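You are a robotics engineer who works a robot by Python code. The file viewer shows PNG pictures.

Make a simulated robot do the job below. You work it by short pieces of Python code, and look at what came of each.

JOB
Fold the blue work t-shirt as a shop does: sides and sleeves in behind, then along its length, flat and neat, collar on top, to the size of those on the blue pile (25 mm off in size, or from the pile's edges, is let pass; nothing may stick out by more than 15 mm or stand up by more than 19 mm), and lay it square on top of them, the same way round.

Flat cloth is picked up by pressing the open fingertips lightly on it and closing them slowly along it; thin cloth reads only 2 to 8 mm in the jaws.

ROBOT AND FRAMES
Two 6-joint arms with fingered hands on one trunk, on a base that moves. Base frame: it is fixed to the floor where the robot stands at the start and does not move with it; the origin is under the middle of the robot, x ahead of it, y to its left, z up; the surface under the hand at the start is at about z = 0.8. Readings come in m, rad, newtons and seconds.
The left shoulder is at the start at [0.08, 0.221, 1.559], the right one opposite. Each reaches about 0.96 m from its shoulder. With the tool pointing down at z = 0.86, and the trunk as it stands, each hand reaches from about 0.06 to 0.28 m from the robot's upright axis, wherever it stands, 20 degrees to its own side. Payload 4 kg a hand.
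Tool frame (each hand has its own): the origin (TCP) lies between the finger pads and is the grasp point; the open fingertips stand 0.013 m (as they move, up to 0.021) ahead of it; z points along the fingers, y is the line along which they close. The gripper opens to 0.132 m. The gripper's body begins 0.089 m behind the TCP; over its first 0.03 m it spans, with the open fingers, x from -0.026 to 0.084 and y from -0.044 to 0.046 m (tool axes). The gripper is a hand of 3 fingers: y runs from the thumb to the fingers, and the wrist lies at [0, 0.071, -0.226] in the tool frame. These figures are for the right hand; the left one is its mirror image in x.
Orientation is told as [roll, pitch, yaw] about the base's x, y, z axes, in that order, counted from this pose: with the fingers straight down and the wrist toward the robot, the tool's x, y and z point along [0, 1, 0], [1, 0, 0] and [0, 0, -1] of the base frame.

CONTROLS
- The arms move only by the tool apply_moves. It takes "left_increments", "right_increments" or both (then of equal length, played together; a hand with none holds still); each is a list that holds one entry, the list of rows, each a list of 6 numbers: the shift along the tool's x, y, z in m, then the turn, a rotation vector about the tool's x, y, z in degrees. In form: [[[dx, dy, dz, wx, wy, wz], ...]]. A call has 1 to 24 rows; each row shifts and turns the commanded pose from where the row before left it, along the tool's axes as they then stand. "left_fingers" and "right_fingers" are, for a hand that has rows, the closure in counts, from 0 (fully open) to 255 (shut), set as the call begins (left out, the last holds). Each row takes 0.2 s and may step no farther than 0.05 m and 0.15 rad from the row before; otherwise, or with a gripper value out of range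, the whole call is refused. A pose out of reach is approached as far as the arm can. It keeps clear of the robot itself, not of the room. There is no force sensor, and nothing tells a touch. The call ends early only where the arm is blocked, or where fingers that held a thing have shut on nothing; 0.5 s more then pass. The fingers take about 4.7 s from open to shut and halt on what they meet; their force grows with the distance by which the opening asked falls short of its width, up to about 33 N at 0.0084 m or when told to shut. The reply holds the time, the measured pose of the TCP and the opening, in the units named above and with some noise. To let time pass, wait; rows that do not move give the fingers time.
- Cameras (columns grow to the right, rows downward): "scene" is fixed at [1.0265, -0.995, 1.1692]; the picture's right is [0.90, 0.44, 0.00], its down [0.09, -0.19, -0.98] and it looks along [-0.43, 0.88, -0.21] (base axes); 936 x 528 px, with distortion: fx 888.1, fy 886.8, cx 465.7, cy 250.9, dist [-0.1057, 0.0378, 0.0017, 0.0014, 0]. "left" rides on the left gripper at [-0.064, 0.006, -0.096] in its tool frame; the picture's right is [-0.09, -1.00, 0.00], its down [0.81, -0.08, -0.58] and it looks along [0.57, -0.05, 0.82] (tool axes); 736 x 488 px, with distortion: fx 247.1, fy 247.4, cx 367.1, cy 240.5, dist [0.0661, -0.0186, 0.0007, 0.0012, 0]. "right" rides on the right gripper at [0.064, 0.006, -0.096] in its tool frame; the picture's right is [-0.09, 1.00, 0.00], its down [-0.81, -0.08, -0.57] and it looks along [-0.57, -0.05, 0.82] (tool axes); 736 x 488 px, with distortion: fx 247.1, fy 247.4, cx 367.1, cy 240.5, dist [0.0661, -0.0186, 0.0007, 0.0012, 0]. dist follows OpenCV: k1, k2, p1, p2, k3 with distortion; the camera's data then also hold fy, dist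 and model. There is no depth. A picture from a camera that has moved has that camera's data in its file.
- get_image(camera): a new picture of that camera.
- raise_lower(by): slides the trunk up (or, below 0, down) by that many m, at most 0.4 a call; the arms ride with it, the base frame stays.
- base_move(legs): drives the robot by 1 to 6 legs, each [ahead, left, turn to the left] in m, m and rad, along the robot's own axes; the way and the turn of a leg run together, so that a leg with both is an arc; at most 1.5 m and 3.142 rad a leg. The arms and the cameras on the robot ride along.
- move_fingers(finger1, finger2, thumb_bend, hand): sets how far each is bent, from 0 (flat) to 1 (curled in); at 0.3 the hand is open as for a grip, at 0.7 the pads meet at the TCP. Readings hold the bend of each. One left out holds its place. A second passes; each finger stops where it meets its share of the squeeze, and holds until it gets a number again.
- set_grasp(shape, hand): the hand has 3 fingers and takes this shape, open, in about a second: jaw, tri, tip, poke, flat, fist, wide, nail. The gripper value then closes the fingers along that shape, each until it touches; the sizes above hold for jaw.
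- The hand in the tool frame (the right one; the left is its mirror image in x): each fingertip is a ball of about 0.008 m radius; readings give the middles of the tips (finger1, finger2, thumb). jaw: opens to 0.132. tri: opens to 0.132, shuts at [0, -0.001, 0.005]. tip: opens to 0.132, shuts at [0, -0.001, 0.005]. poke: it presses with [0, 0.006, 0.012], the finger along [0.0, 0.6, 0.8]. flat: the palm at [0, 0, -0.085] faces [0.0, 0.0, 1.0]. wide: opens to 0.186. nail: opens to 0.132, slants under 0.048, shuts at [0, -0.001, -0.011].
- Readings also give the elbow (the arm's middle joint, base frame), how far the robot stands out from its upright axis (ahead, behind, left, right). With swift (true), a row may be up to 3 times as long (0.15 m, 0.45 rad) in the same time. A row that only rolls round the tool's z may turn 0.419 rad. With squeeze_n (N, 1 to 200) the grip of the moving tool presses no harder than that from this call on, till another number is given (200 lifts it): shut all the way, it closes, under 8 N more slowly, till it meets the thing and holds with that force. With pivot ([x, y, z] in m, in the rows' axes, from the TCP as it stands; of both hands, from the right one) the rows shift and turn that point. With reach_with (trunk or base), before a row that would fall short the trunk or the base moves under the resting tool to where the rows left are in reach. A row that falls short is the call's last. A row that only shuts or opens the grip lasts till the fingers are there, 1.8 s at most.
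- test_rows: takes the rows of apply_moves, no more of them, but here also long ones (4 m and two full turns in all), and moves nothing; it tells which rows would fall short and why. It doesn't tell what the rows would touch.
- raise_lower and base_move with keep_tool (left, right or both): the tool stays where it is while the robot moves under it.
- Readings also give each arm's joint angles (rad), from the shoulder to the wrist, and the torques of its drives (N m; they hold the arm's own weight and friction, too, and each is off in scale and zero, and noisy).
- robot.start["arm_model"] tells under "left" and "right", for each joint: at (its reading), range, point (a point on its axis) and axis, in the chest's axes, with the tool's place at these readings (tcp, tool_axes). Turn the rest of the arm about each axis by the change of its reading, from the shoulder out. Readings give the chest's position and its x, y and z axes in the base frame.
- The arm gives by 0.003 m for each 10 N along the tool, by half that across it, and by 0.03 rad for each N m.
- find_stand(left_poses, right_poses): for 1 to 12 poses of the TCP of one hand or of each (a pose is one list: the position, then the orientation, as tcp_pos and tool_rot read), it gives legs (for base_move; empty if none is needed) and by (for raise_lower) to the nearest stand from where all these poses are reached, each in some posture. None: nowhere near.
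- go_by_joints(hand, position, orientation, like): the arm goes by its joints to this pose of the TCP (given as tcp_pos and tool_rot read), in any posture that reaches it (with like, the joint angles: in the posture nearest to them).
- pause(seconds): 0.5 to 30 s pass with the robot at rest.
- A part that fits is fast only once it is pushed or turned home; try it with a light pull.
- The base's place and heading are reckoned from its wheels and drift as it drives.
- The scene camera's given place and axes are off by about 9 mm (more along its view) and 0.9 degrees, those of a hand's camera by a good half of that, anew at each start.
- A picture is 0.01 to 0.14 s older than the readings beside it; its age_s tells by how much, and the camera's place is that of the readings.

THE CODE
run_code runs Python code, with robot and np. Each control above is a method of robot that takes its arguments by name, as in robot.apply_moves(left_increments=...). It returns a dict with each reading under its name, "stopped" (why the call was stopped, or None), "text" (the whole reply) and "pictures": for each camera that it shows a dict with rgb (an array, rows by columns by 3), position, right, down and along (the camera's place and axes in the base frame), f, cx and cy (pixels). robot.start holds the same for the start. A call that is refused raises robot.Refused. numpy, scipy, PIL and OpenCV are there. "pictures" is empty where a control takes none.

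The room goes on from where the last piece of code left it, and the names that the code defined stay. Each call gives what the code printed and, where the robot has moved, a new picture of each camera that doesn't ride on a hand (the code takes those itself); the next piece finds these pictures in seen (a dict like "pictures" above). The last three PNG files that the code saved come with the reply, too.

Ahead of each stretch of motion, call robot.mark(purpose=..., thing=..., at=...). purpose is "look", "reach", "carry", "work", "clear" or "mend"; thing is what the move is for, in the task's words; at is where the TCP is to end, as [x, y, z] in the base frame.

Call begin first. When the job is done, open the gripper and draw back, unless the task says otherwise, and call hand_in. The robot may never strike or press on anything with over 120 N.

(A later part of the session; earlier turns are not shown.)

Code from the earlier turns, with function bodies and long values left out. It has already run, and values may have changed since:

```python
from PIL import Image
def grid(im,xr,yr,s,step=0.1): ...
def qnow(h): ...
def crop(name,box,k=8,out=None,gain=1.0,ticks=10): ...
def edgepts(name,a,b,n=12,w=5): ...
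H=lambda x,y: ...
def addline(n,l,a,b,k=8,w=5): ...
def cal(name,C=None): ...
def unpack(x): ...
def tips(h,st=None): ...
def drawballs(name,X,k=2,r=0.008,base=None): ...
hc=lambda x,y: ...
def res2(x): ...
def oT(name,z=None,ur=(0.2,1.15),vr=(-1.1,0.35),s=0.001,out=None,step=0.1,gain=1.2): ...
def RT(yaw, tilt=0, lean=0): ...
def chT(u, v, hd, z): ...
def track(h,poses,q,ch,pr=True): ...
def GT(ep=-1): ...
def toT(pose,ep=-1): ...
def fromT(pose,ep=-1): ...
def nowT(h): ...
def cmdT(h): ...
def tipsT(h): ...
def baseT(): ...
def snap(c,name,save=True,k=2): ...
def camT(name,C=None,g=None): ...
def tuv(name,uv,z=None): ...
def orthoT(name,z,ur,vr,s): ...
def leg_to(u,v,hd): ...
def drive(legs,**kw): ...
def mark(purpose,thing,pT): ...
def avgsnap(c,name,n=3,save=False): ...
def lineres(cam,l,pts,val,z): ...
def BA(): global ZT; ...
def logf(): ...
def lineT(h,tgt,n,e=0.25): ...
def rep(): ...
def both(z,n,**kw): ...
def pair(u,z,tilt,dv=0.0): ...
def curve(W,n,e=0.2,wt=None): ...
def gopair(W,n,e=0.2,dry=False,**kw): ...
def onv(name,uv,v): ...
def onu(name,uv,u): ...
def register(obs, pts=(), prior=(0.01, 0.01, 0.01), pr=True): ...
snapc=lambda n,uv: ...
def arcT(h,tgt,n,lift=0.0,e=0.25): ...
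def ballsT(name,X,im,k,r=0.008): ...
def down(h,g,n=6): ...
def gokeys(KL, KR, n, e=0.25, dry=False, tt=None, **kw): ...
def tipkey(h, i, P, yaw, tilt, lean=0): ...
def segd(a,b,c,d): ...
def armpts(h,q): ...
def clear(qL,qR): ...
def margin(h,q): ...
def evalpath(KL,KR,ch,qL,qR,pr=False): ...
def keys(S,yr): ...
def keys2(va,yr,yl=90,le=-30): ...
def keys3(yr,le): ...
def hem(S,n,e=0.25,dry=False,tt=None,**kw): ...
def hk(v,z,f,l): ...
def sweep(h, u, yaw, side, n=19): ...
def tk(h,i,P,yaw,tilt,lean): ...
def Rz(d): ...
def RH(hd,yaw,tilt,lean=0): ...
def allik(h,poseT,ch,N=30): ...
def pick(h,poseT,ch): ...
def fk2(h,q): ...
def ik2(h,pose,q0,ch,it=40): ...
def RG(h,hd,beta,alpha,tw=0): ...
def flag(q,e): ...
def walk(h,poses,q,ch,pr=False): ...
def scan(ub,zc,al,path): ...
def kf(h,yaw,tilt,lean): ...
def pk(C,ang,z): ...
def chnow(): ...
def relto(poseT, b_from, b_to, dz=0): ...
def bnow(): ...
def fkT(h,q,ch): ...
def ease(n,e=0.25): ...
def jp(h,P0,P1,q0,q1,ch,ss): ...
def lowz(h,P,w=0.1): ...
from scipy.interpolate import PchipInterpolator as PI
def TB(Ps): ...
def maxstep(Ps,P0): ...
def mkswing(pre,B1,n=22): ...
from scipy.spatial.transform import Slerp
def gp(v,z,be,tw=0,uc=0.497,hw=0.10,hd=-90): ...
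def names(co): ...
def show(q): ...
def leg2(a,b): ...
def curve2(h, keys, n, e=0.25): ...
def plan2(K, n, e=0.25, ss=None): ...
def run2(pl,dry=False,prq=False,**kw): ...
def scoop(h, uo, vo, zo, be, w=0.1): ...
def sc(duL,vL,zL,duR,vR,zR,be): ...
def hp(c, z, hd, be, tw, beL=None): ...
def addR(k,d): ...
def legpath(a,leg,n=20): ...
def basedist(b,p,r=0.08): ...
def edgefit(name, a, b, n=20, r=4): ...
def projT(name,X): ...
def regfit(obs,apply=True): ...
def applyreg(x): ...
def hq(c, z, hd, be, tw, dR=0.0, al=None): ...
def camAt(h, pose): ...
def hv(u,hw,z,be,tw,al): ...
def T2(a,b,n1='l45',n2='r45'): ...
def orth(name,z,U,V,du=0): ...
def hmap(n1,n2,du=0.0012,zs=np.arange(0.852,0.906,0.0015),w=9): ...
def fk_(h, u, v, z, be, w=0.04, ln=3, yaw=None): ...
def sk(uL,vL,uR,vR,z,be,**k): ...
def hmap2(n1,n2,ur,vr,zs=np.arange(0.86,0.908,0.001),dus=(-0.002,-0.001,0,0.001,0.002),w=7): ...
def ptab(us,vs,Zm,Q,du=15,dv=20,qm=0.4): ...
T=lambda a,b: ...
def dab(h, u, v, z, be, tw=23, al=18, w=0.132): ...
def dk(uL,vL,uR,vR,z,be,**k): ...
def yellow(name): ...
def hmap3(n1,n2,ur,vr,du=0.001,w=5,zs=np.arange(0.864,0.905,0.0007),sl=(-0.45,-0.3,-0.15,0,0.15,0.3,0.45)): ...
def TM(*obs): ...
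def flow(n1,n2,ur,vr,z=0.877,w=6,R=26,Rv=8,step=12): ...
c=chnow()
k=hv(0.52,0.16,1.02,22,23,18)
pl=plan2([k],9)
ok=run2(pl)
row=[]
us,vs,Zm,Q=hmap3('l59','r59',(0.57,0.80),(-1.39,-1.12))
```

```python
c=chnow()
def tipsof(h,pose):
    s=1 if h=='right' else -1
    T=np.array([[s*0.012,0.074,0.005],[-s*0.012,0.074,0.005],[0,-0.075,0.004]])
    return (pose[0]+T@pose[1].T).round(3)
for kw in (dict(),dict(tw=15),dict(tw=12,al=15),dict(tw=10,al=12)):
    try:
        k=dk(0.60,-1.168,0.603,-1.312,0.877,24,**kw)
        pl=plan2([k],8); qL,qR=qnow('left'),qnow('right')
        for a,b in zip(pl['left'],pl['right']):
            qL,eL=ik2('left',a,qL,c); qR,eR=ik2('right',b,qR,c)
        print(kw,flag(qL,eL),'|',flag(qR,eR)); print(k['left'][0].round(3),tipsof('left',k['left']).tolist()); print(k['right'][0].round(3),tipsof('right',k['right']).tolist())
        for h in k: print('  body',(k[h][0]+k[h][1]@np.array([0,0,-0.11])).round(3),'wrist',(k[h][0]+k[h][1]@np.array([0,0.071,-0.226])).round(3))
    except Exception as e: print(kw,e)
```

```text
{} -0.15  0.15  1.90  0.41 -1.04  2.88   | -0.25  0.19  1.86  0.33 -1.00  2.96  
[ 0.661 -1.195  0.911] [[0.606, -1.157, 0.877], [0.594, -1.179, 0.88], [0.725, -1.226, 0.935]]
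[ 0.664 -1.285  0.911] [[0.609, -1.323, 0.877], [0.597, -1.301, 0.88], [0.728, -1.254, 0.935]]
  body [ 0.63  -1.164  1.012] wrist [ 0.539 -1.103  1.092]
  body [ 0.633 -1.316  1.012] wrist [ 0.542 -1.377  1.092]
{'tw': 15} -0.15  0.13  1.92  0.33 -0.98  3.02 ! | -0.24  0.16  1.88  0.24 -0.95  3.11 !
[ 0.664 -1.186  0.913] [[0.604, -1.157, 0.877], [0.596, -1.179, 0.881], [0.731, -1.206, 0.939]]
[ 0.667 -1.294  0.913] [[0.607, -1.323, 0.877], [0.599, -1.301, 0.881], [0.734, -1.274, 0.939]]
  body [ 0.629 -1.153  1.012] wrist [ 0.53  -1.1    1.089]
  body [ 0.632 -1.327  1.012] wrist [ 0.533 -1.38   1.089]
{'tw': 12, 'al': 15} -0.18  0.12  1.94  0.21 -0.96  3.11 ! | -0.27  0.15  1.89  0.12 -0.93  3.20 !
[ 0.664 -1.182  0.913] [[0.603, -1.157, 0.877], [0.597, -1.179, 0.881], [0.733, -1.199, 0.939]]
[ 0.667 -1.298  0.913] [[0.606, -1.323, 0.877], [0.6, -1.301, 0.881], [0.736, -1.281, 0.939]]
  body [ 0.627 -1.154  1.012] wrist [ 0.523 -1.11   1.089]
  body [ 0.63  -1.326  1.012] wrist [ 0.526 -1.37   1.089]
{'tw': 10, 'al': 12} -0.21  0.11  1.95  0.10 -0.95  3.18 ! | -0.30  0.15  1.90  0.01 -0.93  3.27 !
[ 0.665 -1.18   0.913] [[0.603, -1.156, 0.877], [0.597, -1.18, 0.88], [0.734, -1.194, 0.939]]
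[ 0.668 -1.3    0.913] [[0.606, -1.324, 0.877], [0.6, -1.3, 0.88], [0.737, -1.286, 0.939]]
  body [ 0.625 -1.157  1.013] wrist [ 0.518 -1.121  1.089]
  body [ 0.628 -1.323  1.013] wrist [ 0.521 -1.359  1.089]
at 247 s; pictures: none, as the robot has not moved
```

```python
kw=dict(tw=20,al=20)
def P1(z): return dk(0.652,-1.160,0.604,-1.315,z,26,**kw)
def P2(z): return dk(0.600,-1.166,0.674,-1.310,z,26,**kw)
def mixk(a,b,t): return {h:(a[h][0]*(1-t)+b[h][0]*t,a[h][1]) for h in a}
pa=plan2([P1(0.935),P1(0.905),P1(0.877)],9)
def seg(keys,start,n,e=0.25):
    K=[start]+list(keys); C={h:curve2(h,[k[h] for k in K],n) for h in start}
    t=(C['left'][2]+C['right'][2]); t=t/t[-1]; ss=ease(n,e); out={}
    for h in start:
        f=PI(t,C[h][0]); sl=Slerp(t,C[h][1]); out[h]=[(f(min(s,1)),sl(min(s,1)).as_matrix()) for s in ss]
    return out
hop=[P1(0.877),P1(0.893),P1(0.912),mixk(P1(0.922),P2(0.922),0.2),mixk(P1(0.925),P2(0.925),0.5),mixk(P1(0.922),P2(0.922),0.8),P2(0.912),P2(0.893),P2(0.877),P2(0.877)]
pl1={h:pa[h]+[k[h] for k in hop] for h in pa}
run2(pl1,dry=True,prq=True)
for k in hop: print(tipsof('left',k['left'])[2],tipsof('right',k['right'])[2],tipsof('left',k['left'])[:2,2])
```

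```text
steps [(0.053, 0.015), (0.047, 0.015)]
[ 0.541 -1.1    1.02 ]  0.10  0.05  2.42  0.57 -1.53  2.92   | [ 0.536 -1.397  1.02 ]  0.03  0.04  2.44  0.52 -1.51  2.96  
[ 0.586 -1.122  1.018]  0.03  0.14  2.30  0.51 -1.46  2.95   | [ 0.569 -1.37   1.018] -0.06  0.11  2.34  0.45 -1.45  2.99 !
[ 0.634 -1.145  1.013] -0.03  0.22  2.15  0.47 -1.37  2.96   | [ 0.605 -1.34   1.013] -0.13  0.17  2.22  0.39 -1.37  3.02 !
[ 0.671 -1.163  1.005] -0.07  0.28  2.02  0.44 -1.29  2.96   | [ 0.633 -1.317  1.005] -0.18  0.22  2.12  0.35 -1.29  3.04 !
[ 0.697 -1.176  0.995] -0.09  0.32  1.92  0.43 -1.21  2.95   | [ 0.653 -1.301  0.995] -0.21  0.24  2.04  0.33 -1.21  3.05 !
[ 0.711 -1.183  0.981] -0.10  0.33  1.86  0.43 -1.14  2.94   | [ 0.663 -1.293  0.981] -0.22  0.24  1.99  0.32 -1.15  3.04 !
[ 0.713 -1.184  0.958] -0.10  0.30  1.82  0.45 -1.07  2.91   | [ 0.665 -1.291  0.958] -0.22  0.21  1.95  0.33 -1.07  3.02 !
[ 0.713 -1.184  0.927] -0.10  0.27  1.77  0.47 -1.00  2.87   | [ 0.665 -1.291  0.927] -0.22  0.17  1.90  0.35 -0.99  2.99 !
[ 0.713 -1.184  0.914] -0.10  0.25  1.75  0.48 -0.96  2.85   | [ 0.665 -1.291  0.914] -0.22  0.16  1.88  0.36 -0.95  2.98 !
[ 0.713 -1.184  0.914] -0.10  0.25  1.75  0.48 -0.96  2.85   | [ 0.665 -1.291  0.914] -0.22  0.16  1.88  0.36 -0.95  2.98 !
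[ 0.713 -1.184  0.93 ] -0.10  0.27  1.78  0.47 -1.00  2.87   | [ 0.665 -1.291  0.93 ] -0.22  0.18  1.91  0.35 -1.00  2.99 !
[ 0.713 -1.184  0.949] -0.10  0.29  1.81  0.45 -1.05  2.90   | [ 0.665 -1.291  0.949] -0.22  0.20  1.94  0.34 -1.05  3.01 !
[ 0.703 -1.185  0.959] -0.11  0.28  1.86  0.44 -1.08  2.92   | [ 0.679 -1.29   0.959] -0.22  0.24  1.91  0.34 -1.06  3.02 !
[ 0.687 -1.187  0.962] -0.12  0.24  1.92  0.43 -1.10  2.94   | [ 0.7   -1.289  0.962] -0.21  0.30  1.84  0.35 -1.05  3.00 !
[ 0.671 -1.189  0.959] -0.13  0.20  1.96  0.42 -1.10  2.95   | [ 0.721 -1.287  0.959] -0.21  0.34  1.76  0.36 -1.02  2.99 !
[ 0.661 -1.19   0.949] -0.13  0.17  1.98  0.41 -1.08  2.95   | [ 0.735 -1.286  0.949] -0.20  0.37  1.69  0.37 -0.98  2.96  
[ 0.661 -1.19   0.93 ] -0.13  0.14  1.95  0.43 -1.03  2.92   | [ 0.735 -1.286  0.93 ] -0.20  0.35  1.66  0.39 -0.94  2.94  
[ 0.661 -1.19   0.914] -0.13  0.13  1.92  0.44 -0.99  2.90   | [ 0.735 -1.286  0.914] -0.20  0.33  1.63  0.40 -0.90  2.92  
[ 0.661 -1.19   0.914] -0.13  0.13  1.92  0.44 -0.99  2.90   | [ 0.735 -1.286  0.914] -0.20  0.33  1.63  0.40 -0.90  2.92  
right hand would fall short: row 4, 5, 6 (row 4: joint 6 at its end (1 is at the shoulder); short by 0.025 m and 0.017 rad; another posture of the arm reaches the last pose; with reach_with the robot looks for a place from which the rows are in reach)
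left fingertips at the last pose, as now bent (base frame): [[0.882, -0.932, 0.877], [0.878, -0.956, 0.881], [1.014, -0.957, 0.942]]
right fingertips at the last pose, as now bent (base frame): [[0.999, -1.069, 0.877], [0.983, -1.052, 0.881], [1.098, -0.976, 0.942]]
[ 0.778 -1.211  0.941] [ 0.73  -1.264  0.941] [0.877 0.881]
[ 0.778 -1.211  0.957] [ 0.73  -1.264  0.957] [0.893 0.897]
[ 0.778 -1.211  0.976] [ 0.73  -1.264  0.976] [0.912 0.916]
[ 0.767 -1.212  0.986] [ 0.744 -1.263  0.986] [0.922 0.926]
[ 0.752 -1.214  0.989] [ 0.765 -1.262  0.989] [0.925 0.929]
[ 0.736 -1.215  0.986] [ 0.786 -1.26   0.986] [0.922 0.926]
[ 0.726 -1.217  0.976] [ 0.8   -1.259  0.976] [0.912 0.916]
[ 0.726 -1.217  0.957] [ 0.8   -1.259  0.957] [0.893 0.897]
[ 0.726 -1.217  0.941] [ 0.8   -1.259  0.941] [0.877 0.881]
[ 0.726 -1.217  0.941] [ 0.8   -1.259  0.941] [0.877 0.881]
at 247 s; pictures: scene
```

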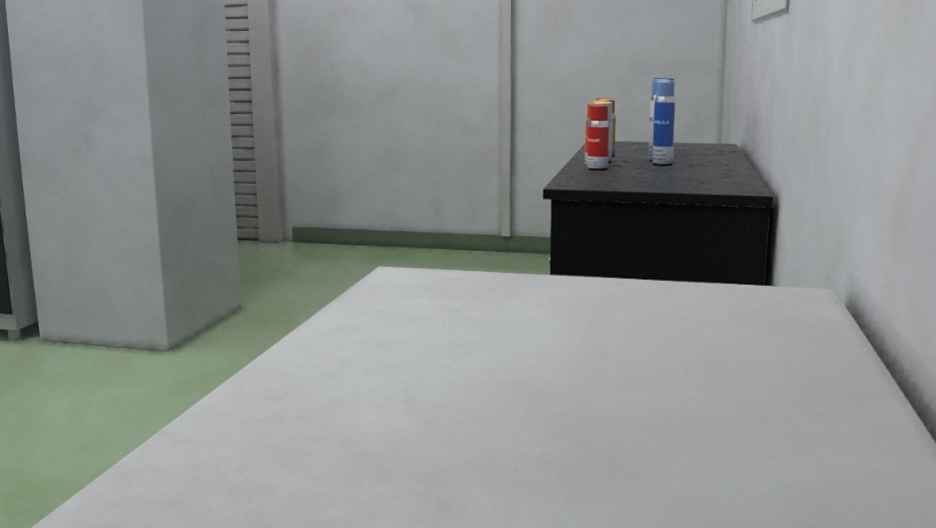

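```python
def DK(uL,vL,uR,vR,z): return {'left':dab('left',uL,vL,z,30,tw=17,al=19),'right':dab('right',uR,vR,z,32,tw=22,al=22)}
def P1(z): return DK(0.652,-1.160,0.604,-1.315,z)
def P2(z): return DK(0.600,-1.166,0.674,-1.310,z)
pa=plan2([P1(0.935),P1(0.905),P1(0.877)],11)
hop=[P1(0.877),P1(0.893),P1(0.912),mixk(P1(0.922),P2(0.922),0.2),mixk(P1(0.925),P2(0.925),0.5),mixk(P1(0.922),P2(0.922),0.8),P2(0.912),P2(0.893),P2(0.877),P2(0.877)]
pl1={h:pa[h]+[k[h] for k in hop] for h in pa}
run2(pl1,dry=True,prq=True)
for k in (hop[0],hop[4],hop[-1]): print(tipsof('left',k['left']).tolist(),tipsof('right',k['right']).tolist())
```

```text
steps [(0.045, 0.024), (0.04, 0.023)]
[ 0.535 -1.097  1.02 ]  0.12  0.03  2.44  0.58 -1.53  2.92   | [ 0.531 -1.4    1.02 ]  0.04  0.03  2.45  0.53 -1.51  2.95  
[ 0.567 -1.112  1.019]  0.06  0.09  2.36  0.53 -1.48  2.94   | [ 0.554 -1.38   1.019] -0.02  0.07  2.39  0.48 -1.46  2.97  
[ 0.608 -1.131  1.017]  0.00  0.16  2.25  0.48 -1.40  2.95   | [ 0.584 -1.355  1.017] -0.09  0.12  2.30  0.43 -1.39  2.99 !
[ 0.643 -1.148  1.012] -0.04  0.22  2.14  0.44 -1.31  2.96   | [ 0.61  -1.332  1.013] -0.14  0.16  2.21  0.40 -1.31  3.00 !
[ 0.672 -1.162  1.006] -0.07  0.26  2.05  0.42 -1.23  2.96   | [ 0.631 -1.314  1.007] -0.18  0.19  2.14  0.38 -1.24  3.00 !
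[ 0.693 -1.171  0.999] -0.09  0.28  1.97  0.40 -1.16  2.96   | [ 0.647 -1.301  0.999] -0.20  0.20  2.08  0.37 -1.17  2.99 !
[ 0.706 -1.178  0.989] -0.11  0.28  1.92  0.39 -1.09  2.96   | [ 0.657 -1.292  0.99 ] -0.22  0.20  2.04  0.38 -1.10  2.97 !
[ 0.711 -1.18   0.977] -0.11  0.26  1.90  0.39 -1.02  2.95   | [ 0.66  -1.289  0.978] -0.22  0.18  2.01  0.39 -1.04  2.95  
[ 0.711 -1.18   0.949] -0.11  0.23  1.85  0.41 -0.95  2.91   | [ 0.66  -1.289  0.95 ] -0.22  0.14  1.97  0.41 -0.96  2.91  
[ 0.711 -1.18   0.928] -0.11  0.21  1.82  0.43 -0.89  2.88   | [ 0.66  -1.289  0.929] -0.22  0.12  1.93  0.43 -0.90  2.88  
[ 0.711 -1.18   0.918] -0.11  0.20  1.80  0.44 -0.87  2.87   | [ 0.66  -1.289  0.919] -0.22  0.11  1.91  0.44 -0.88  2.87  
[ 0.711 -1.18   0.918] -0.11  0.20  1.80  0.44 -0.87  2.87   | [ 0.66  -1.289  0.919] -0.22  0.11  1.91  0.44 -0.88  2.87  
[ 0.711 -1.18   0.934] -0.11  0.22  1.83  0.43 -0.91  2.89   | [ 0.66  -1.289  0.935] -0.22  0.13  1.94  0.43 -0.92  2.89  
[ 0.711 -1.18   0.953] -0.11  0.24  1.86  0.41 -0.96  2.92   | [ 0.66  -1.289  0.954] -0.22  0.15  1.98  0.41 -0.97  2.92  
[ 0.701 -1.181  0.963] -0.12  0.22  1.91  0.39 -0.99  2.94   | [ 0.674 -1.288  0.964] -0.21  0.19  1.95  0.41 -0.99  2.92  
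[ 0.685 -1.183  0.966] -0.13  0.19  1.97  0.38 -1.01  2.96   | [ 0.695 -1.287  0.967] -0.21  0.25  1.88  0.42 -0.98  2.91  
[ 0.67  -1.185  0.963] -0.14  0.15  2.01  0.37 -1.01  2.97   | [ 0.716 -1.285  0.964] -0.20  0.29  1.81  0.44 -0.95  2.89  
[ 0.659 -1.186  0.953] -0.14  0.11  2.03  0.37 -0.99  2.97   | [ 0.73  -1.284  0.954] -0.20  0.32  1.74  0.45 -0.92  2.86  
[ 0.659 -1.186  0.934] -0.14  0.09  1.99  0.38 -0.93  2.94   | [ 0.73  -1.284  0.935] -0.20  0.30  1.71  0.47 -0.87  2.83  
[ 0.659 -1.186  0.918] -0.14  0.07  1.96  0.39 -0.89  2.92   | [ 0.73  -1.284  0.919] -0.20  0.29  1.68  0.49 -0.83  2.81  
[ 0.659 -1.186  0.918] -0.14  0.07  1.96  0.39 -0.89  2.92   | [ 0.73  -1.284  0.919] -0.20  0.29  1.68  0.49 -0.83  2.81  
every row is in reach
left fingertips at the last pose, as now bent (base frame): [[0.881, -0.932, 0.877], [0.878, -0.956, 0.881], [1.01, -0.951, 0.951]]
right fingertips at the last pose, as now bent (base frame): [[1.0, -1.069, 0.877], [0.983, -1.052, 0.88], [1.088, -0.974, 0.953]]
[[0.657, -1.149, 0.877], [0.647, -1.171, 0.88], [0.775, -1.203, 0.951]] [[0.61, -1.325, 0.877], [0.598, -1.305, 0.88], [0.721, -1.26, 0.953]]
[[0.631, -1.152, 0.925], [0.621, -1.174, 0.928], [0.749, -1.206, 0.999]] [[0.645, -1.323, 0.925], [0.633, -1.302, 0.928], [0.756, -1.257, 1.001]]
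[[0.605, -1.155, 0.877], [0.595, -1.177, 0.88], [0.723, -1.209, 0.951]] [[0.68, -1.32, 0.877], [0.668, -1.3, 0.88], [0.791, -1.255, 0.953]]
at 247 s; pictures: scene
```

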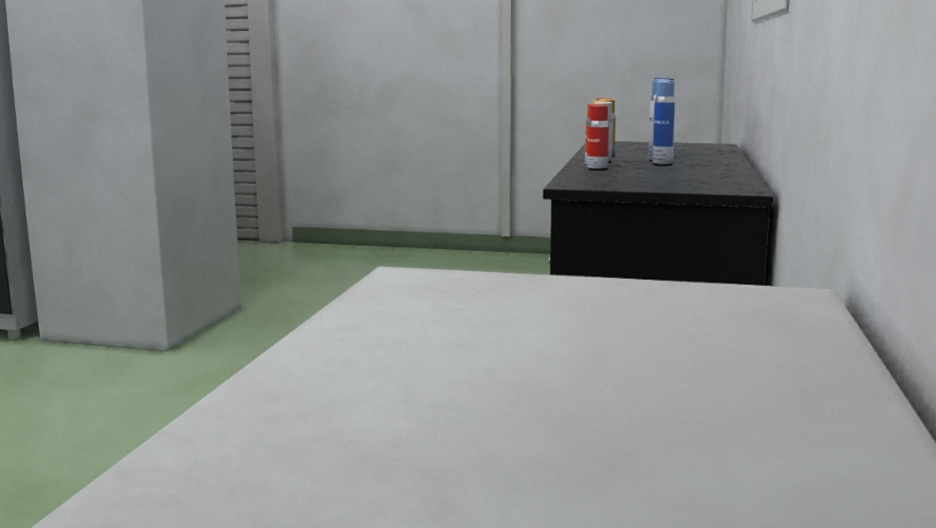

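```python
mark('work','humps near the fold of the blue t-shirt (pat flat)',P2(0.877)['right'][0])
ok=run2(pl1); print(ok); rep()
if ok:
    kend=hv(0.52,0.16,1.02,22,23,18)
    pb=seg([P2(0.94),kend],P2(0.914),9,0.25)
    pl2={h:[P2(0.893)[h],P2(0.914)[h]]+pb[h] for h in pb}
    mark('clear','folded blue t-shirt on the pile',kend['right'][0])
    ok=run2(pl2,prq=True); print(ok); rep()
    avgsnap('left','l60',5,True); avgsnap('right','r60',5,True)
```

```text
steps [(0.045, 0.024), (0.04, 0.023)]
every row is in reach
left fingertips at the last pose, as now bent (base frame): [[0.881, -0.932, 0.877], [0.878, -0.956, 0.881], [1.01, -0.951, 0.951]]
right fingertips at the last pose, as now bent (base frame): [[1.0, -1.069, 0.877], [0.983, -1.052, 0.88], [1.088, -0.974, 0.953]]
t 252.1 stopped None
True
left cmd [ 0.6593 -1.1861  0.9184] now [ 0.6577 -1.1864  0.9193] w 0.1318 tipz [0.8779 0.8814 0.9515] bend [0.3, 0.3, 0.26] tq [0.14, 7.33, -0.93, 5.89, 0.44, 0.6, 0.06]
right cmd [ 0.7303 -1.284   0.9193] now [ 0.7297 -1.2831  0.9192] w 0.1314 tipz [0.8769 0.8802 0.953 ] bend [0.3, 0.3, 0.3] tq [0.16, 22.84, -1.25, 10.81, 0.05, 0.96, -0.16]
steps [(0.039, 0.026), (0.056, 0.025)]
[ 0.659 -1.186  0.934] -0.14  0.09  1.99  0.38 -0.93  2.94   | [ 0.73  -1.284  0.935] -0.20  0.30  1.71  0.47 -0.87  2.83  
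[ 0.659 -1.186  0.955] -0.14  0.11  2.03  0.36 -0.99  2.97   | [ 0.73  -1.284  0.956] -0.20  0.32  1.74  0.45 -0.92  2.86  
[ 0.659 -1.186  0.97 ] -0.14  0.13  2.05  0.36 -1.03  2.99 ! | [ 0.73  -1.284  0.97 ] -0.20  0.33  1.77  0.44 -0.95  2.88  
[ 0.659 -1.186  0.986] -0.14  0.16  2.08  0.35 -1.09  3.00 ! | [ 0.73  -1.284  0.987] -0.20  0.36  1.79  0.42 -1.01  2.91  
[ 0.653 -1.181  0.997] -0.13  0.18  2.10  0.36 -1.16  3.01 ! | [ 0.72  -1.29   0.997] -0.19  0.36  1.83  0.41 -1.07  2.94  
[ 0.639 -1.172  1.005] -0.11  0.18  2.15  0.38 -1.23  3.00 ! | [ 0.7   -1.302  1.005] -0.18  0.34  1.91  0.40 -1.15  2.96  
[ 0.62  -1.159  1.012] -0.08  0.16  2.21  0.41 -1.31  2.99 ! | [ 0.671 -1.32   1.012] -0.15  0.29  2.02  0.41 -1.24  2.97 !
[ 0.594 -1.141  1.016] -0.03  0.12  2.29  0.45 -1.38  2.97 ! | [ 0.632 -1.343  1.016] -0.11  0.22  2.15  0.43 -1.33  2.98 !
[ 0.562 -1.119  1.019]  0.04  0.08  2.38  0.51 -1.46  2.95   | [ 0.584 -1.372  1.019] -0.04  0.13  2.30  0.47 -1.43  2.97  
[ 0.534 -1.099  1.02 ]  0.11  0.03  2.45  0.57 -1.53  2.92   | [ 0.541 -1.398  1.02 ]  0.03  0.05  2.42  0.52 -1.50  2.95  
[ 0.52 -1.09  1.02]  0.15  0.01  2.48  0.60 -1.56  2.91   | [ 0.52 -1.41  1.02]  0.08  0.01  2.48  0.56 -1.54  2.94  
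every row is in reach
left fingertips at the last pose, as now bent (base frame): [[0.717, -0.873, 0.988], [0.712, -0.896, 0.99], [0.852, -0.905, 1.042]]
right fingertips at the last pose, as now bent (base frame): [[0.829, -1.253, 0.987], [0.812, -1.236, 0.991], [0.926, -1.152, 1.042]]
Traceback (most recent call last):
  File "code154", line 8, in <module>
    ok=run2(pl2,prq=True); print(ok); rep()
  File "code96", line 21, in run2
    go(L=TB(pl['left']),R=TB(pl['right']),**kw); return ST['stopped'] is None
    ~~^^^^^^^^^^^^^^^^^^^^^^^^^^^^^^^^^^^^^^^^^
  File "code4", line 35, in go
    r=upd(robot.apply_moves(**kw))
          ~~~~~~~~~~~~~~~~~^^^^^^
Refused: row 9 steps farther than a row can; nothing moved
at 252 s; pictures: scene
```

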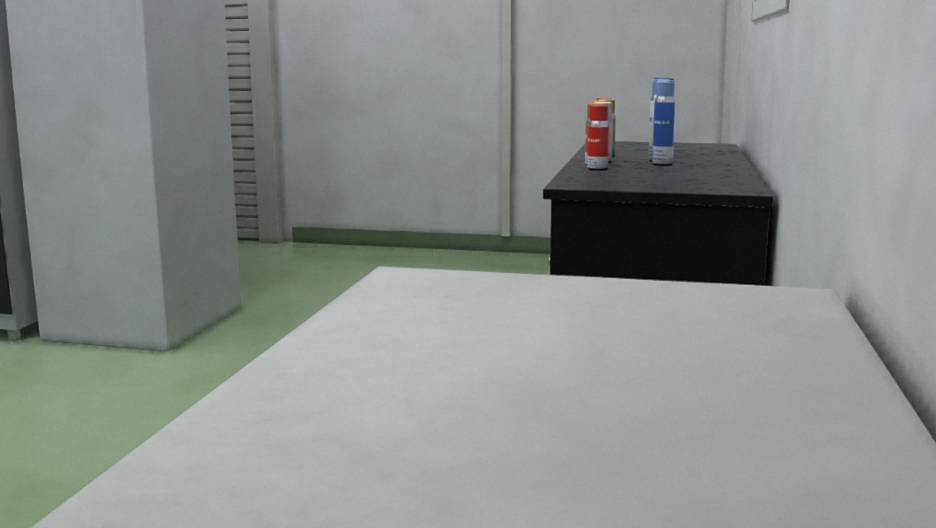

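```python
pb=seg([P2(0.94),kend],P2(0.914),11,0.25)
pl2={h:[P2(0.893)[h],P2(0.914)[h]]+pb[h] for h in pb}
mark('clear','folded blue t-shirt on the pile',kend['right'][0])
ok=run2(pl2); print(ok); rep()
avgsnap('left','l60',5,True); avgsnap('right','r60',5,True)
row=[]
for n,z in (('l60',0.868),('r60',0.868)):
    im=np.clip(orthoT(n,z,(0.54,0.66),(-1.42,-1.09),0.00025)*2.2,0,255).astype(np.uint8)
    row.append(grid(im,(0.54,0.66),(-1.42,-1.09),0.00025,0.01))
Image.fromarray(np.vstack(row)).save('cmp.png')
us,vs,Zm,Q=hmap3('l60','r60',(0.57,0.80),(-1.39,-1.12))
ptab(us,vs,Zm,Q,10,10,0.3)
```

```text
steps [(0.033, 0.021), (0.048, 0.02)]
every row is in reach
left fingertips at the last pose, as now bent (base frame): [[0.717, -0.873, 0.988], [0.712, -0.896, 0.99], [0.852, -0.905, 1.042]]
right fingertips at the last pose, as now bent (base frame): [[0.829, -1.253, 0.987], [0.812, -1.236, 0.99], [0.926, -1.152, 1.042]]
t 255.3 stopped None
True
left cmd [ 0.52 -1.09  1.02] now [ 0.5188 -1.09    1.0198] w 0.131 tipz [0.9876 0.9915 1.0421] bend [0.3, 0.3, 0.26] tq [0.32, 7.59, -0.66, 5.13, 0.49, 0.72, 0.14]
right cmd [ 0.52 -1.41  1.02] now [ 0.5196 -1.4092  1.0189] w 0.1313 tipz [0.9868 0.9904 1.0415] bend [0.3, 0.3, 0.3] tq [-0.11, 12.96, -0.52, 8.19, 0.2, 0.89, -0.15]
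       -1.12 -1.13 -1.14 -1.15 -1.16 -1.17 -1.18 -1.19 -1.20 -1.21 -1.22 -1.23 -1.24 -1.25 -1.26 -1.27 -1.28 -1.29 -1.30 -1.31 -1.32 -1.33 -1.34 -1.35 -1.36 -1.37 -1.38
0.800     35    14    23    33    32    30    30    18    30    30    29    29    28    28    13    17    18    29    18    13    35    36    37    20    38    35     .
0.790     35    37    23    33    32    30    30    30    30    30    29    29    28    28    13    28    29    30     .    30    35    36    37    20     .    44     .
0.780      .    13    23    33    32    31    30    30    30    30    30    30     .     .     .     .    30    30     .    30    30    30    31    25     .    35    32
0.770      .    13    44    34    32    37    42    41    36    40     .    35    35    35     .    20    30    30    35    30    35    36    30    20    35    35    32
0.760      .    14    23    34    28     .    24    28     .    31    31    36    36    36     .    20    21    21    35    21    35    35    30    25    35     .    38
0.750      .    14     .    33    33    31    29    28    37    37    31    36    36    36     .    18    21    21    22    23    35    35    37    26    35     .    38
0.740      .     .    33    33    32    31    29    29    36    36     .    36    35    36    16    18    20    21    22    23    35    35    33    26    28    44     .
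0.730      .    12    19    33    32    31    23    22    23    24    23    35    35    20    16    16    18    21     .    23    35    35    33    26    26    44     .
0.720     31    12    19    33     .    31     .    23    23    24    24    35    10    14    16    16    18    21    35     .    35    35    32    26    26    37    42
0.710     30    12    20    33    32     .     .    23    13    13    13    14    13    16    13    16    15    21    35    37    34    35    30    26    25    37    41
0.700     31    11    20    34    26    26    25    23    19    19    19    25    15    20    15    16    19    23    35    37    34    35    30    26    25    43    41
0.690      .    11    20    33     .    26    26    25    19    14    14    28    14    20    14    16    23    23    35    36    35    35    30    26    25    32    39
0.680      .    11    27    31     .    26    28    27    19    20    14    31    14    20    19    19    23    23    35    35    35    35    30    26    25     .    39
0.670      .    11    42    31    28    27    29    27    20    25    27    31    30    25    25    25    27    28    45    36    36    36    30    26     .    41     .
0.660     35    12    42    30     .     .     .     .    16    15    14    28    15     .     .    21    21    50    49    42    42    37     .     .     .     .    41
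0.650     32    14    30    30    29    29     .    27    17    16    14    28    16    27    15    15    22    49    49     .     .    21     .    25     .    23    45
0.640     32    37    30     .     .    30    29    27    17    26    27    28    27    27    21    22    22    29    23     .     .    18     .    23    23    23     .
0.630     32    17    42    35    32    30    36     .    18    26    25     .     .    25     .    20    22    42    37    35     .    39    34    23    16    23    50
0.620     32    18    19    36    30     .    36     .    18    18    19    24    23     .    22    20    21    13    36    35    23    19    34    22    22    23    25
0.610      .    18     .    36     .    37    36    35     .     .    30    24    23    22    22    20    21    42    36    35    32    33    33    23    17    24    49
0.600     46    42    46     .    44    37    36    36     .    50     .     .     .    34     .    20    49    42    44    35    44     .    35    13    35    36    50
0.590     37    42     .    36    36    36    35    35    36    37     .     .     .     .     .    26    49     .    46    35    39     .    35    11    11     .    50
0.580     18     .     .    18    18     .    35     .    17    24    24    23    22    21     .    19    19    13     .     .    17    11    10    10    10    10    50
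0.570     18     .    12    13    24    30    30     .    16    17    20    23    22    21    19    18     .    13    11    17    17    10    10    10    10    14    18
at 255 s; pictures: scene, l60.png, r60.png, cmp.png
```

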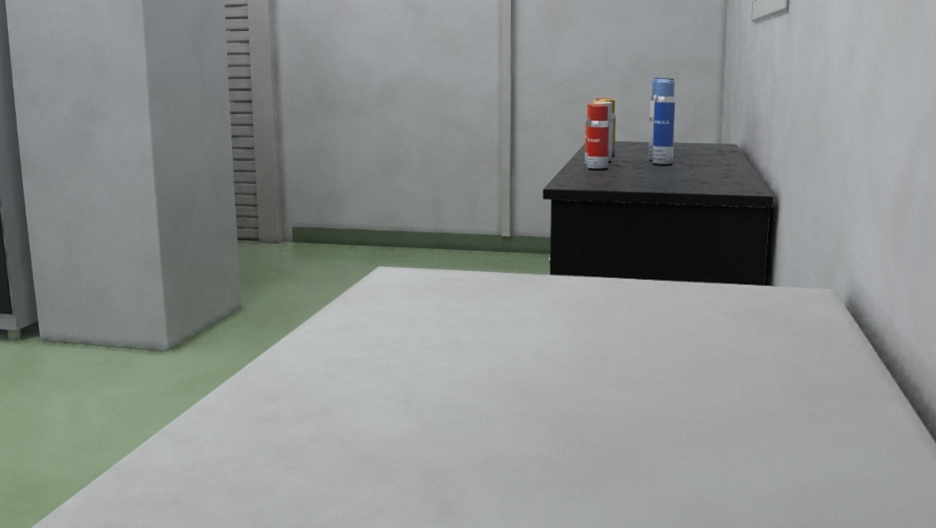

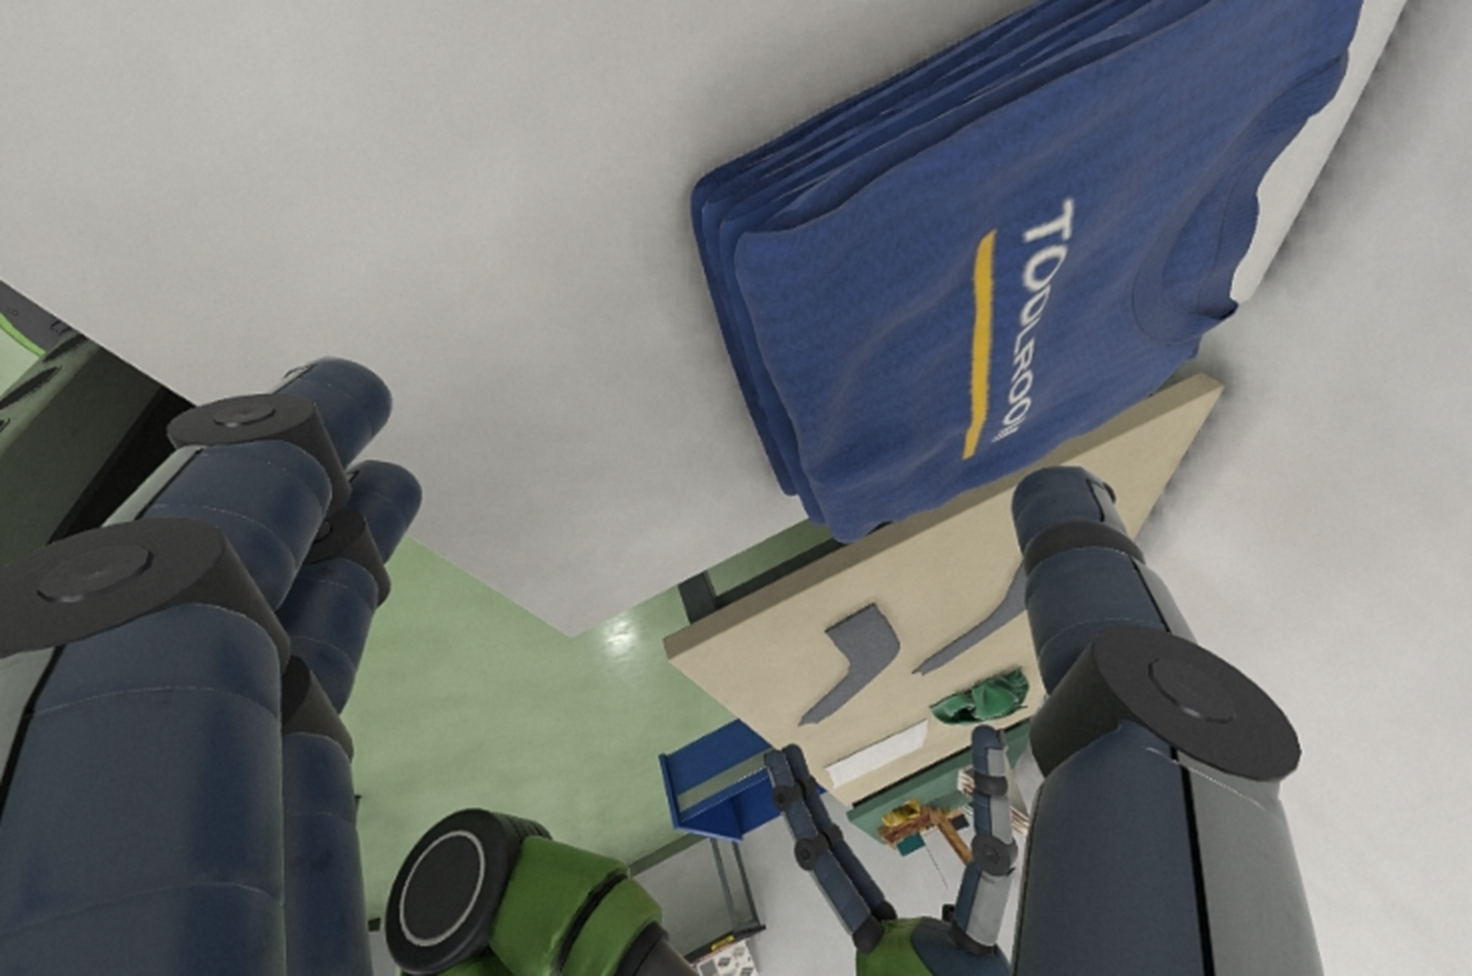

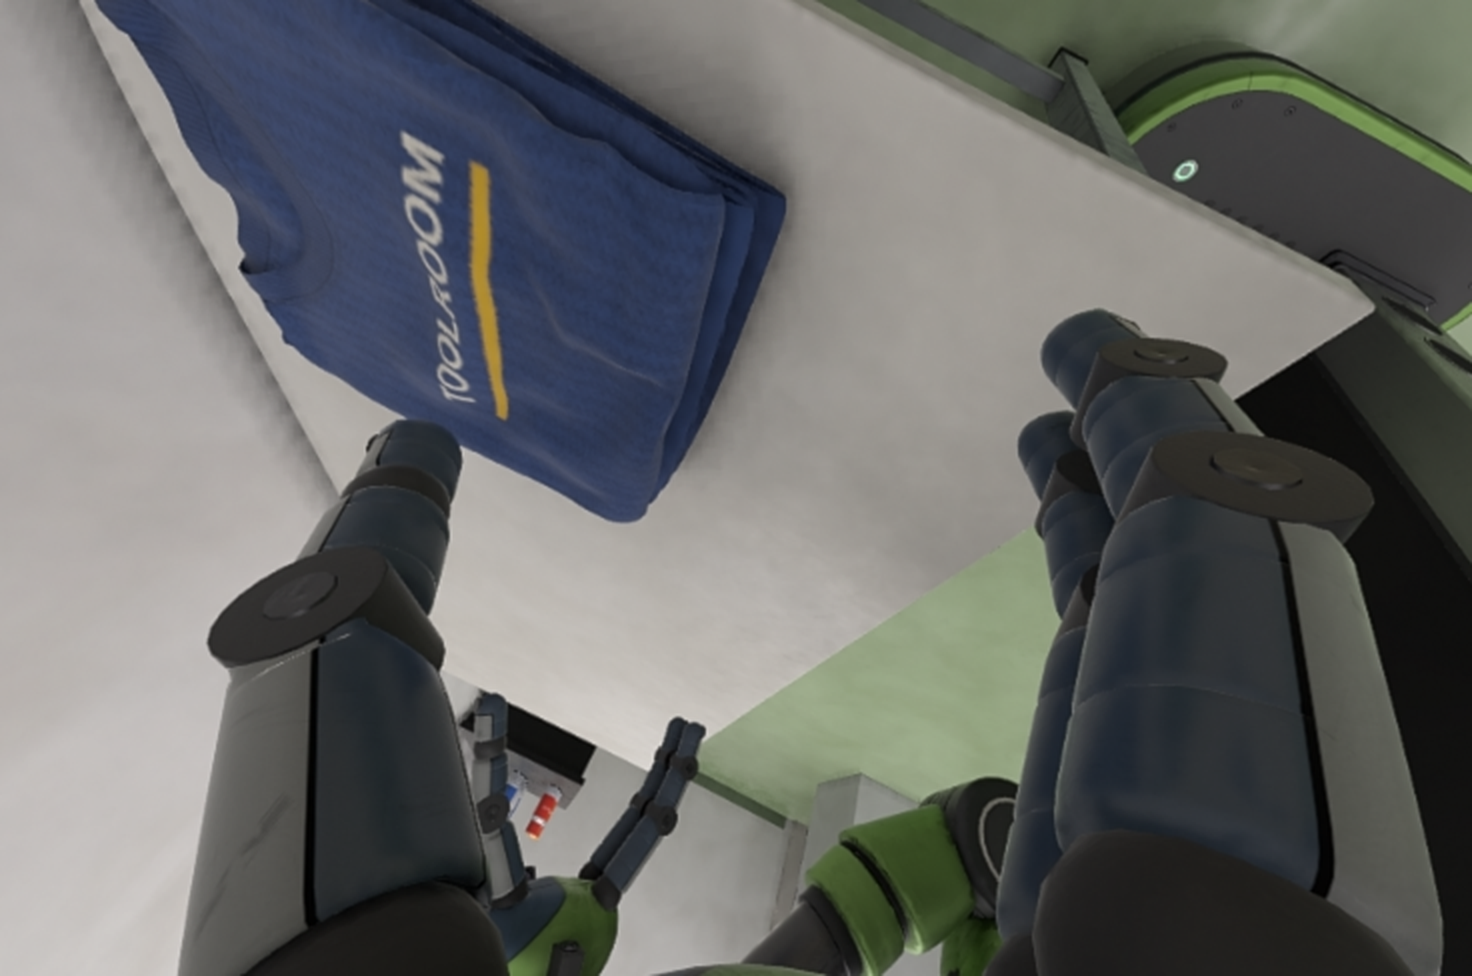

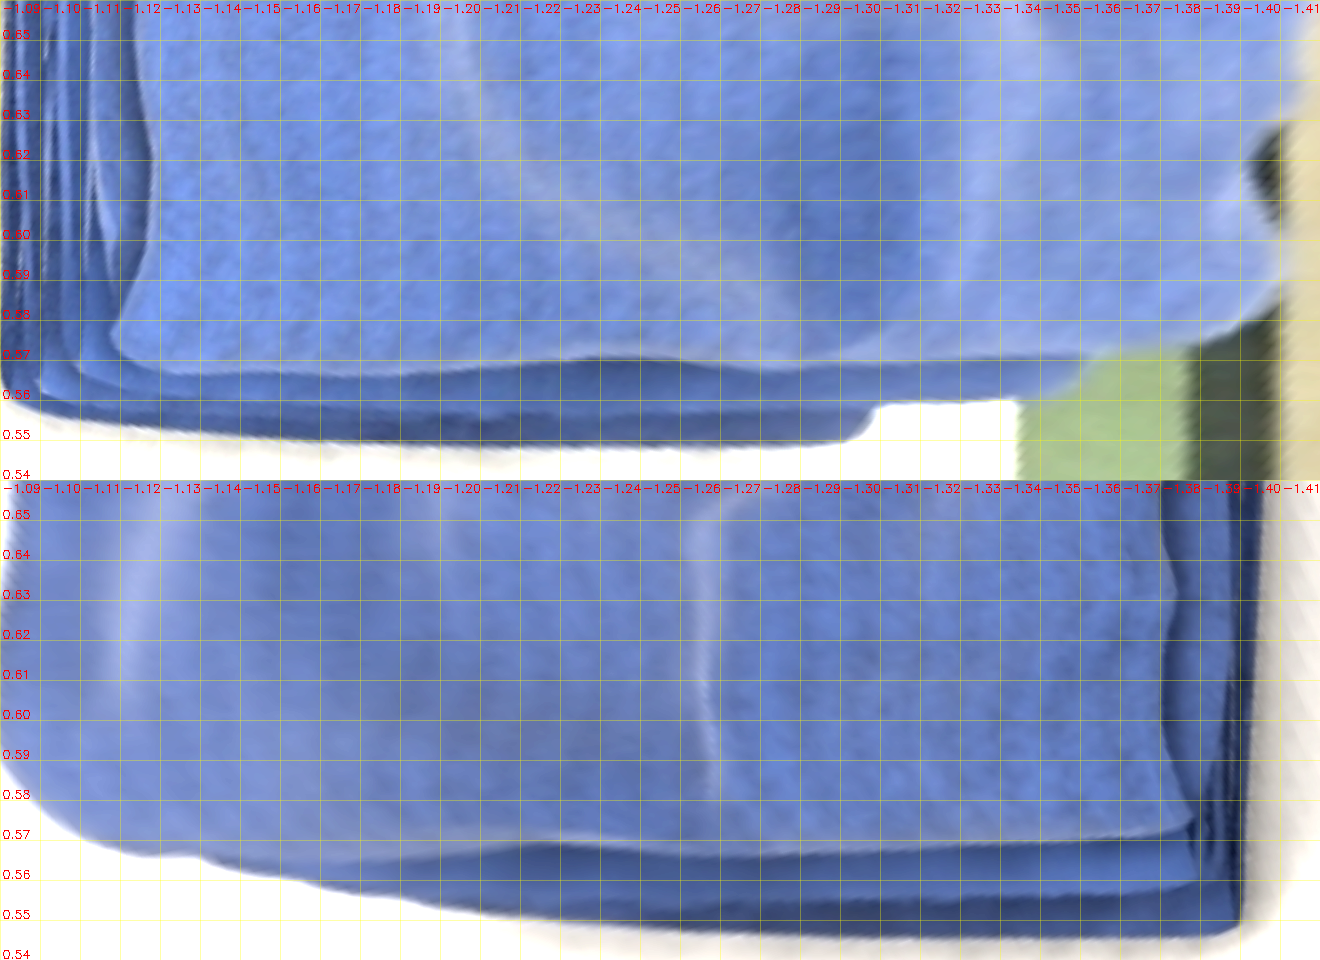

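```python
rows=[]
for pr in (('l59','r59'),('l60','r60')):
    row=[]
    for n in pr:
        im=np.clip(orthoT(n,0.876,(0.78,0.94),(-1.44,-1.06),0.0005)*1.8,0,255).astype(np.uint8)
        row.append(grid(im,(0.78,0.94),(-1.44,-1.06),0.0005,0.02))
    rows.append(np.hstack(row))
Image.fromarray(np.vstack(rows)).save('cmp.png')
flow('l59','l60',(0.60,0.90),(-1.33,-1.16),R=5,Rv=4,step=24)
flow('r59','r60',(0.60,0.90),(-1.36,-1.19),R=5,Rv=4,step=24)
```

```text
-1.160  -1.184  -1.208  -1.232  -1.256  -1.280  -1.304  -1.328
0.900     1, 1    1,-1    1, 0       .    1,-1    1,-1    1,-1    0, 1
0.876     1,-1    1, 0    1, 0    1,-1    1, 0    1,-1    1,-1    0, 0
0.852     0, 0    1, 0    1, 0    0, 0    0, 0    1,-1    1, 0       .
0.828     1, 0    0, 0    0,-1    0,-1    0, 0    1,-1    0, 0    1,-1
0.804     1, 0    1, 0    1, 0    1, 0    0, 0    0, 0    0, 0    1,-1
0.780     0, 0    1, 0    0, 0    0, 0    0,-1    0,-1    1,-1   -1,-1
0.756     1,-1    1,-1    1, 0    0, 0    0, 0    0,-1    0,-1    0,-1
0.732     0, 0    0, 0    1,-1    0,-1    0,-1   -1, 0    0, 0   -1, 0
0.708     0, 0    0, 0    1,-1    1,-1    1,-1    0, 0   -2, 2   -3, 4
0.684     1, 0    0,-1    0, 0    1, 0    0, 1   -1, 3   -2, 4   -3, 4
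0.660    -4, 4       .    1,-1    1,-1    0, 0   -1, 4       .    0, 3
0.636    -1, 1   -1, 1    0, 0    0, 0    0, 0    0, 2    1, 1    1, 3
0.612     0, 1   -1, 2       .    0, 1    0, 1    0, 1    0, 1       .
        -1.190  -1.214  -1.238  -1.262  -1.286  -1.310  -1.334  -1.358
0.900    -1, 0   -1, 0       .   -1, 0   -1, 0   -1, 0    0, 0    0, 0
0.876    -1,-1   -1, 0   -1,-1   -1, 0   -1, 0   -1, 0    0, 0   -2,-1
0.852    -1,-1   -1,-1   -1,-1   -1, 0   -1, 0   -1, 0    0, 0   -2,-1
0.828    -1,-1   -1,-1   -1,-1   -1, 0   -1, 0   -1, 0   -1, 0   -2,-1
0.804    -1,-1    0, 0   -1,-1   -1, 0   -1, 0   -1, 0   -1, 0    0, 0
0.780    -1, 0   -1,-1   -1,-1   -1,-1   -1, 0   -1, 0   -1, 0   -1, 0
0.756    -1,-1   -1,-1   -1,-1   -1, 0   -1, 0   -1, 0    0, 0    0, 0
0.732    -1, 0   -1, 0   -1, 0   -2,-1   -1,-1   -1,-1   -1,-1   -1,-1
0.708     0, 0    0, 0   -1,-1   -2,-2   -4,-4   -3,-2   -2,-1   -1,-1
0.684    -1, 0    0,-1    0,-1   -2,-2   -4,-4   -4,-4   -4, 4   -4,-2
0.660     0,-1    0, 0    0, 0   -1,-1       .   -1,-2   -1,-2    0,-1
0.636    -1,-2   -1,-1    0, 0   -1,-1    0,-1   -1,-1    1, 1    1, 2
0.612    -1,-1   -1,-1   -1,-1   -1, 0   -1,-1   -1,-2    0, 1    0, 2
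at 255 s; pictures: cmp.png
```

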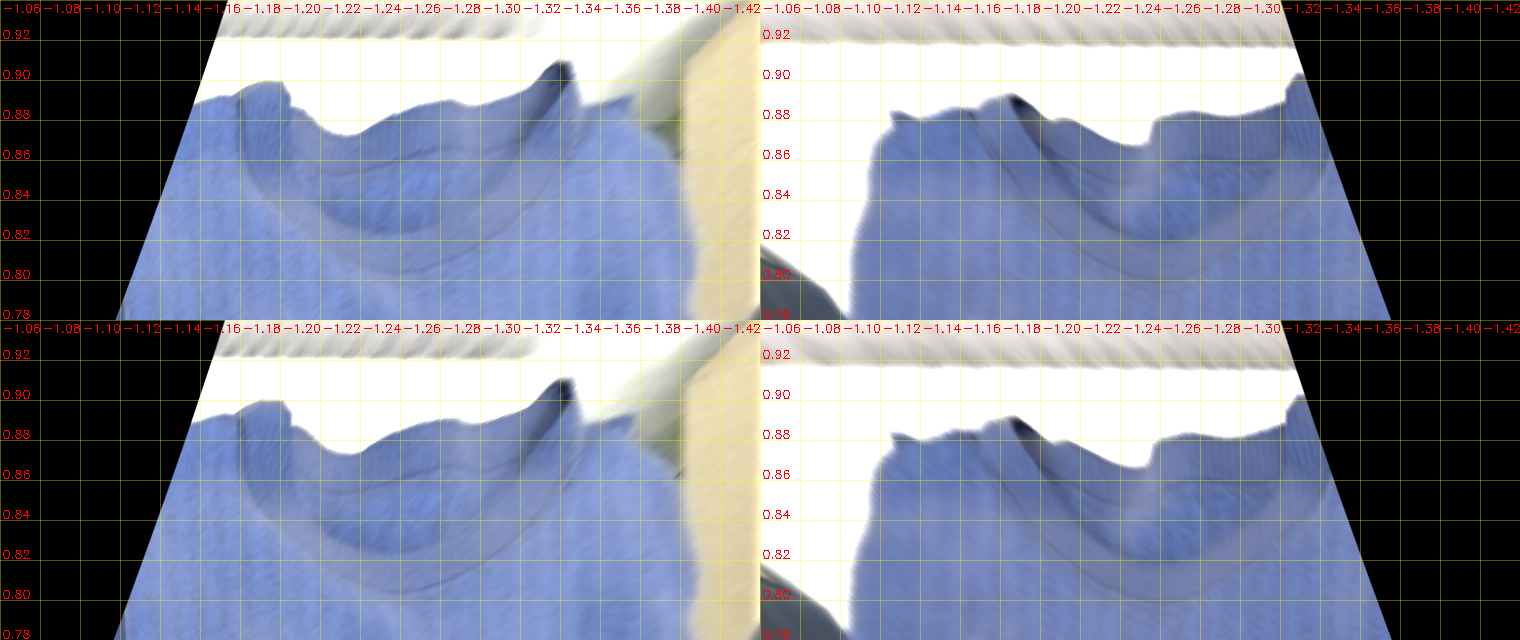

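Request:
hand_in()

```text
Handed in.
```

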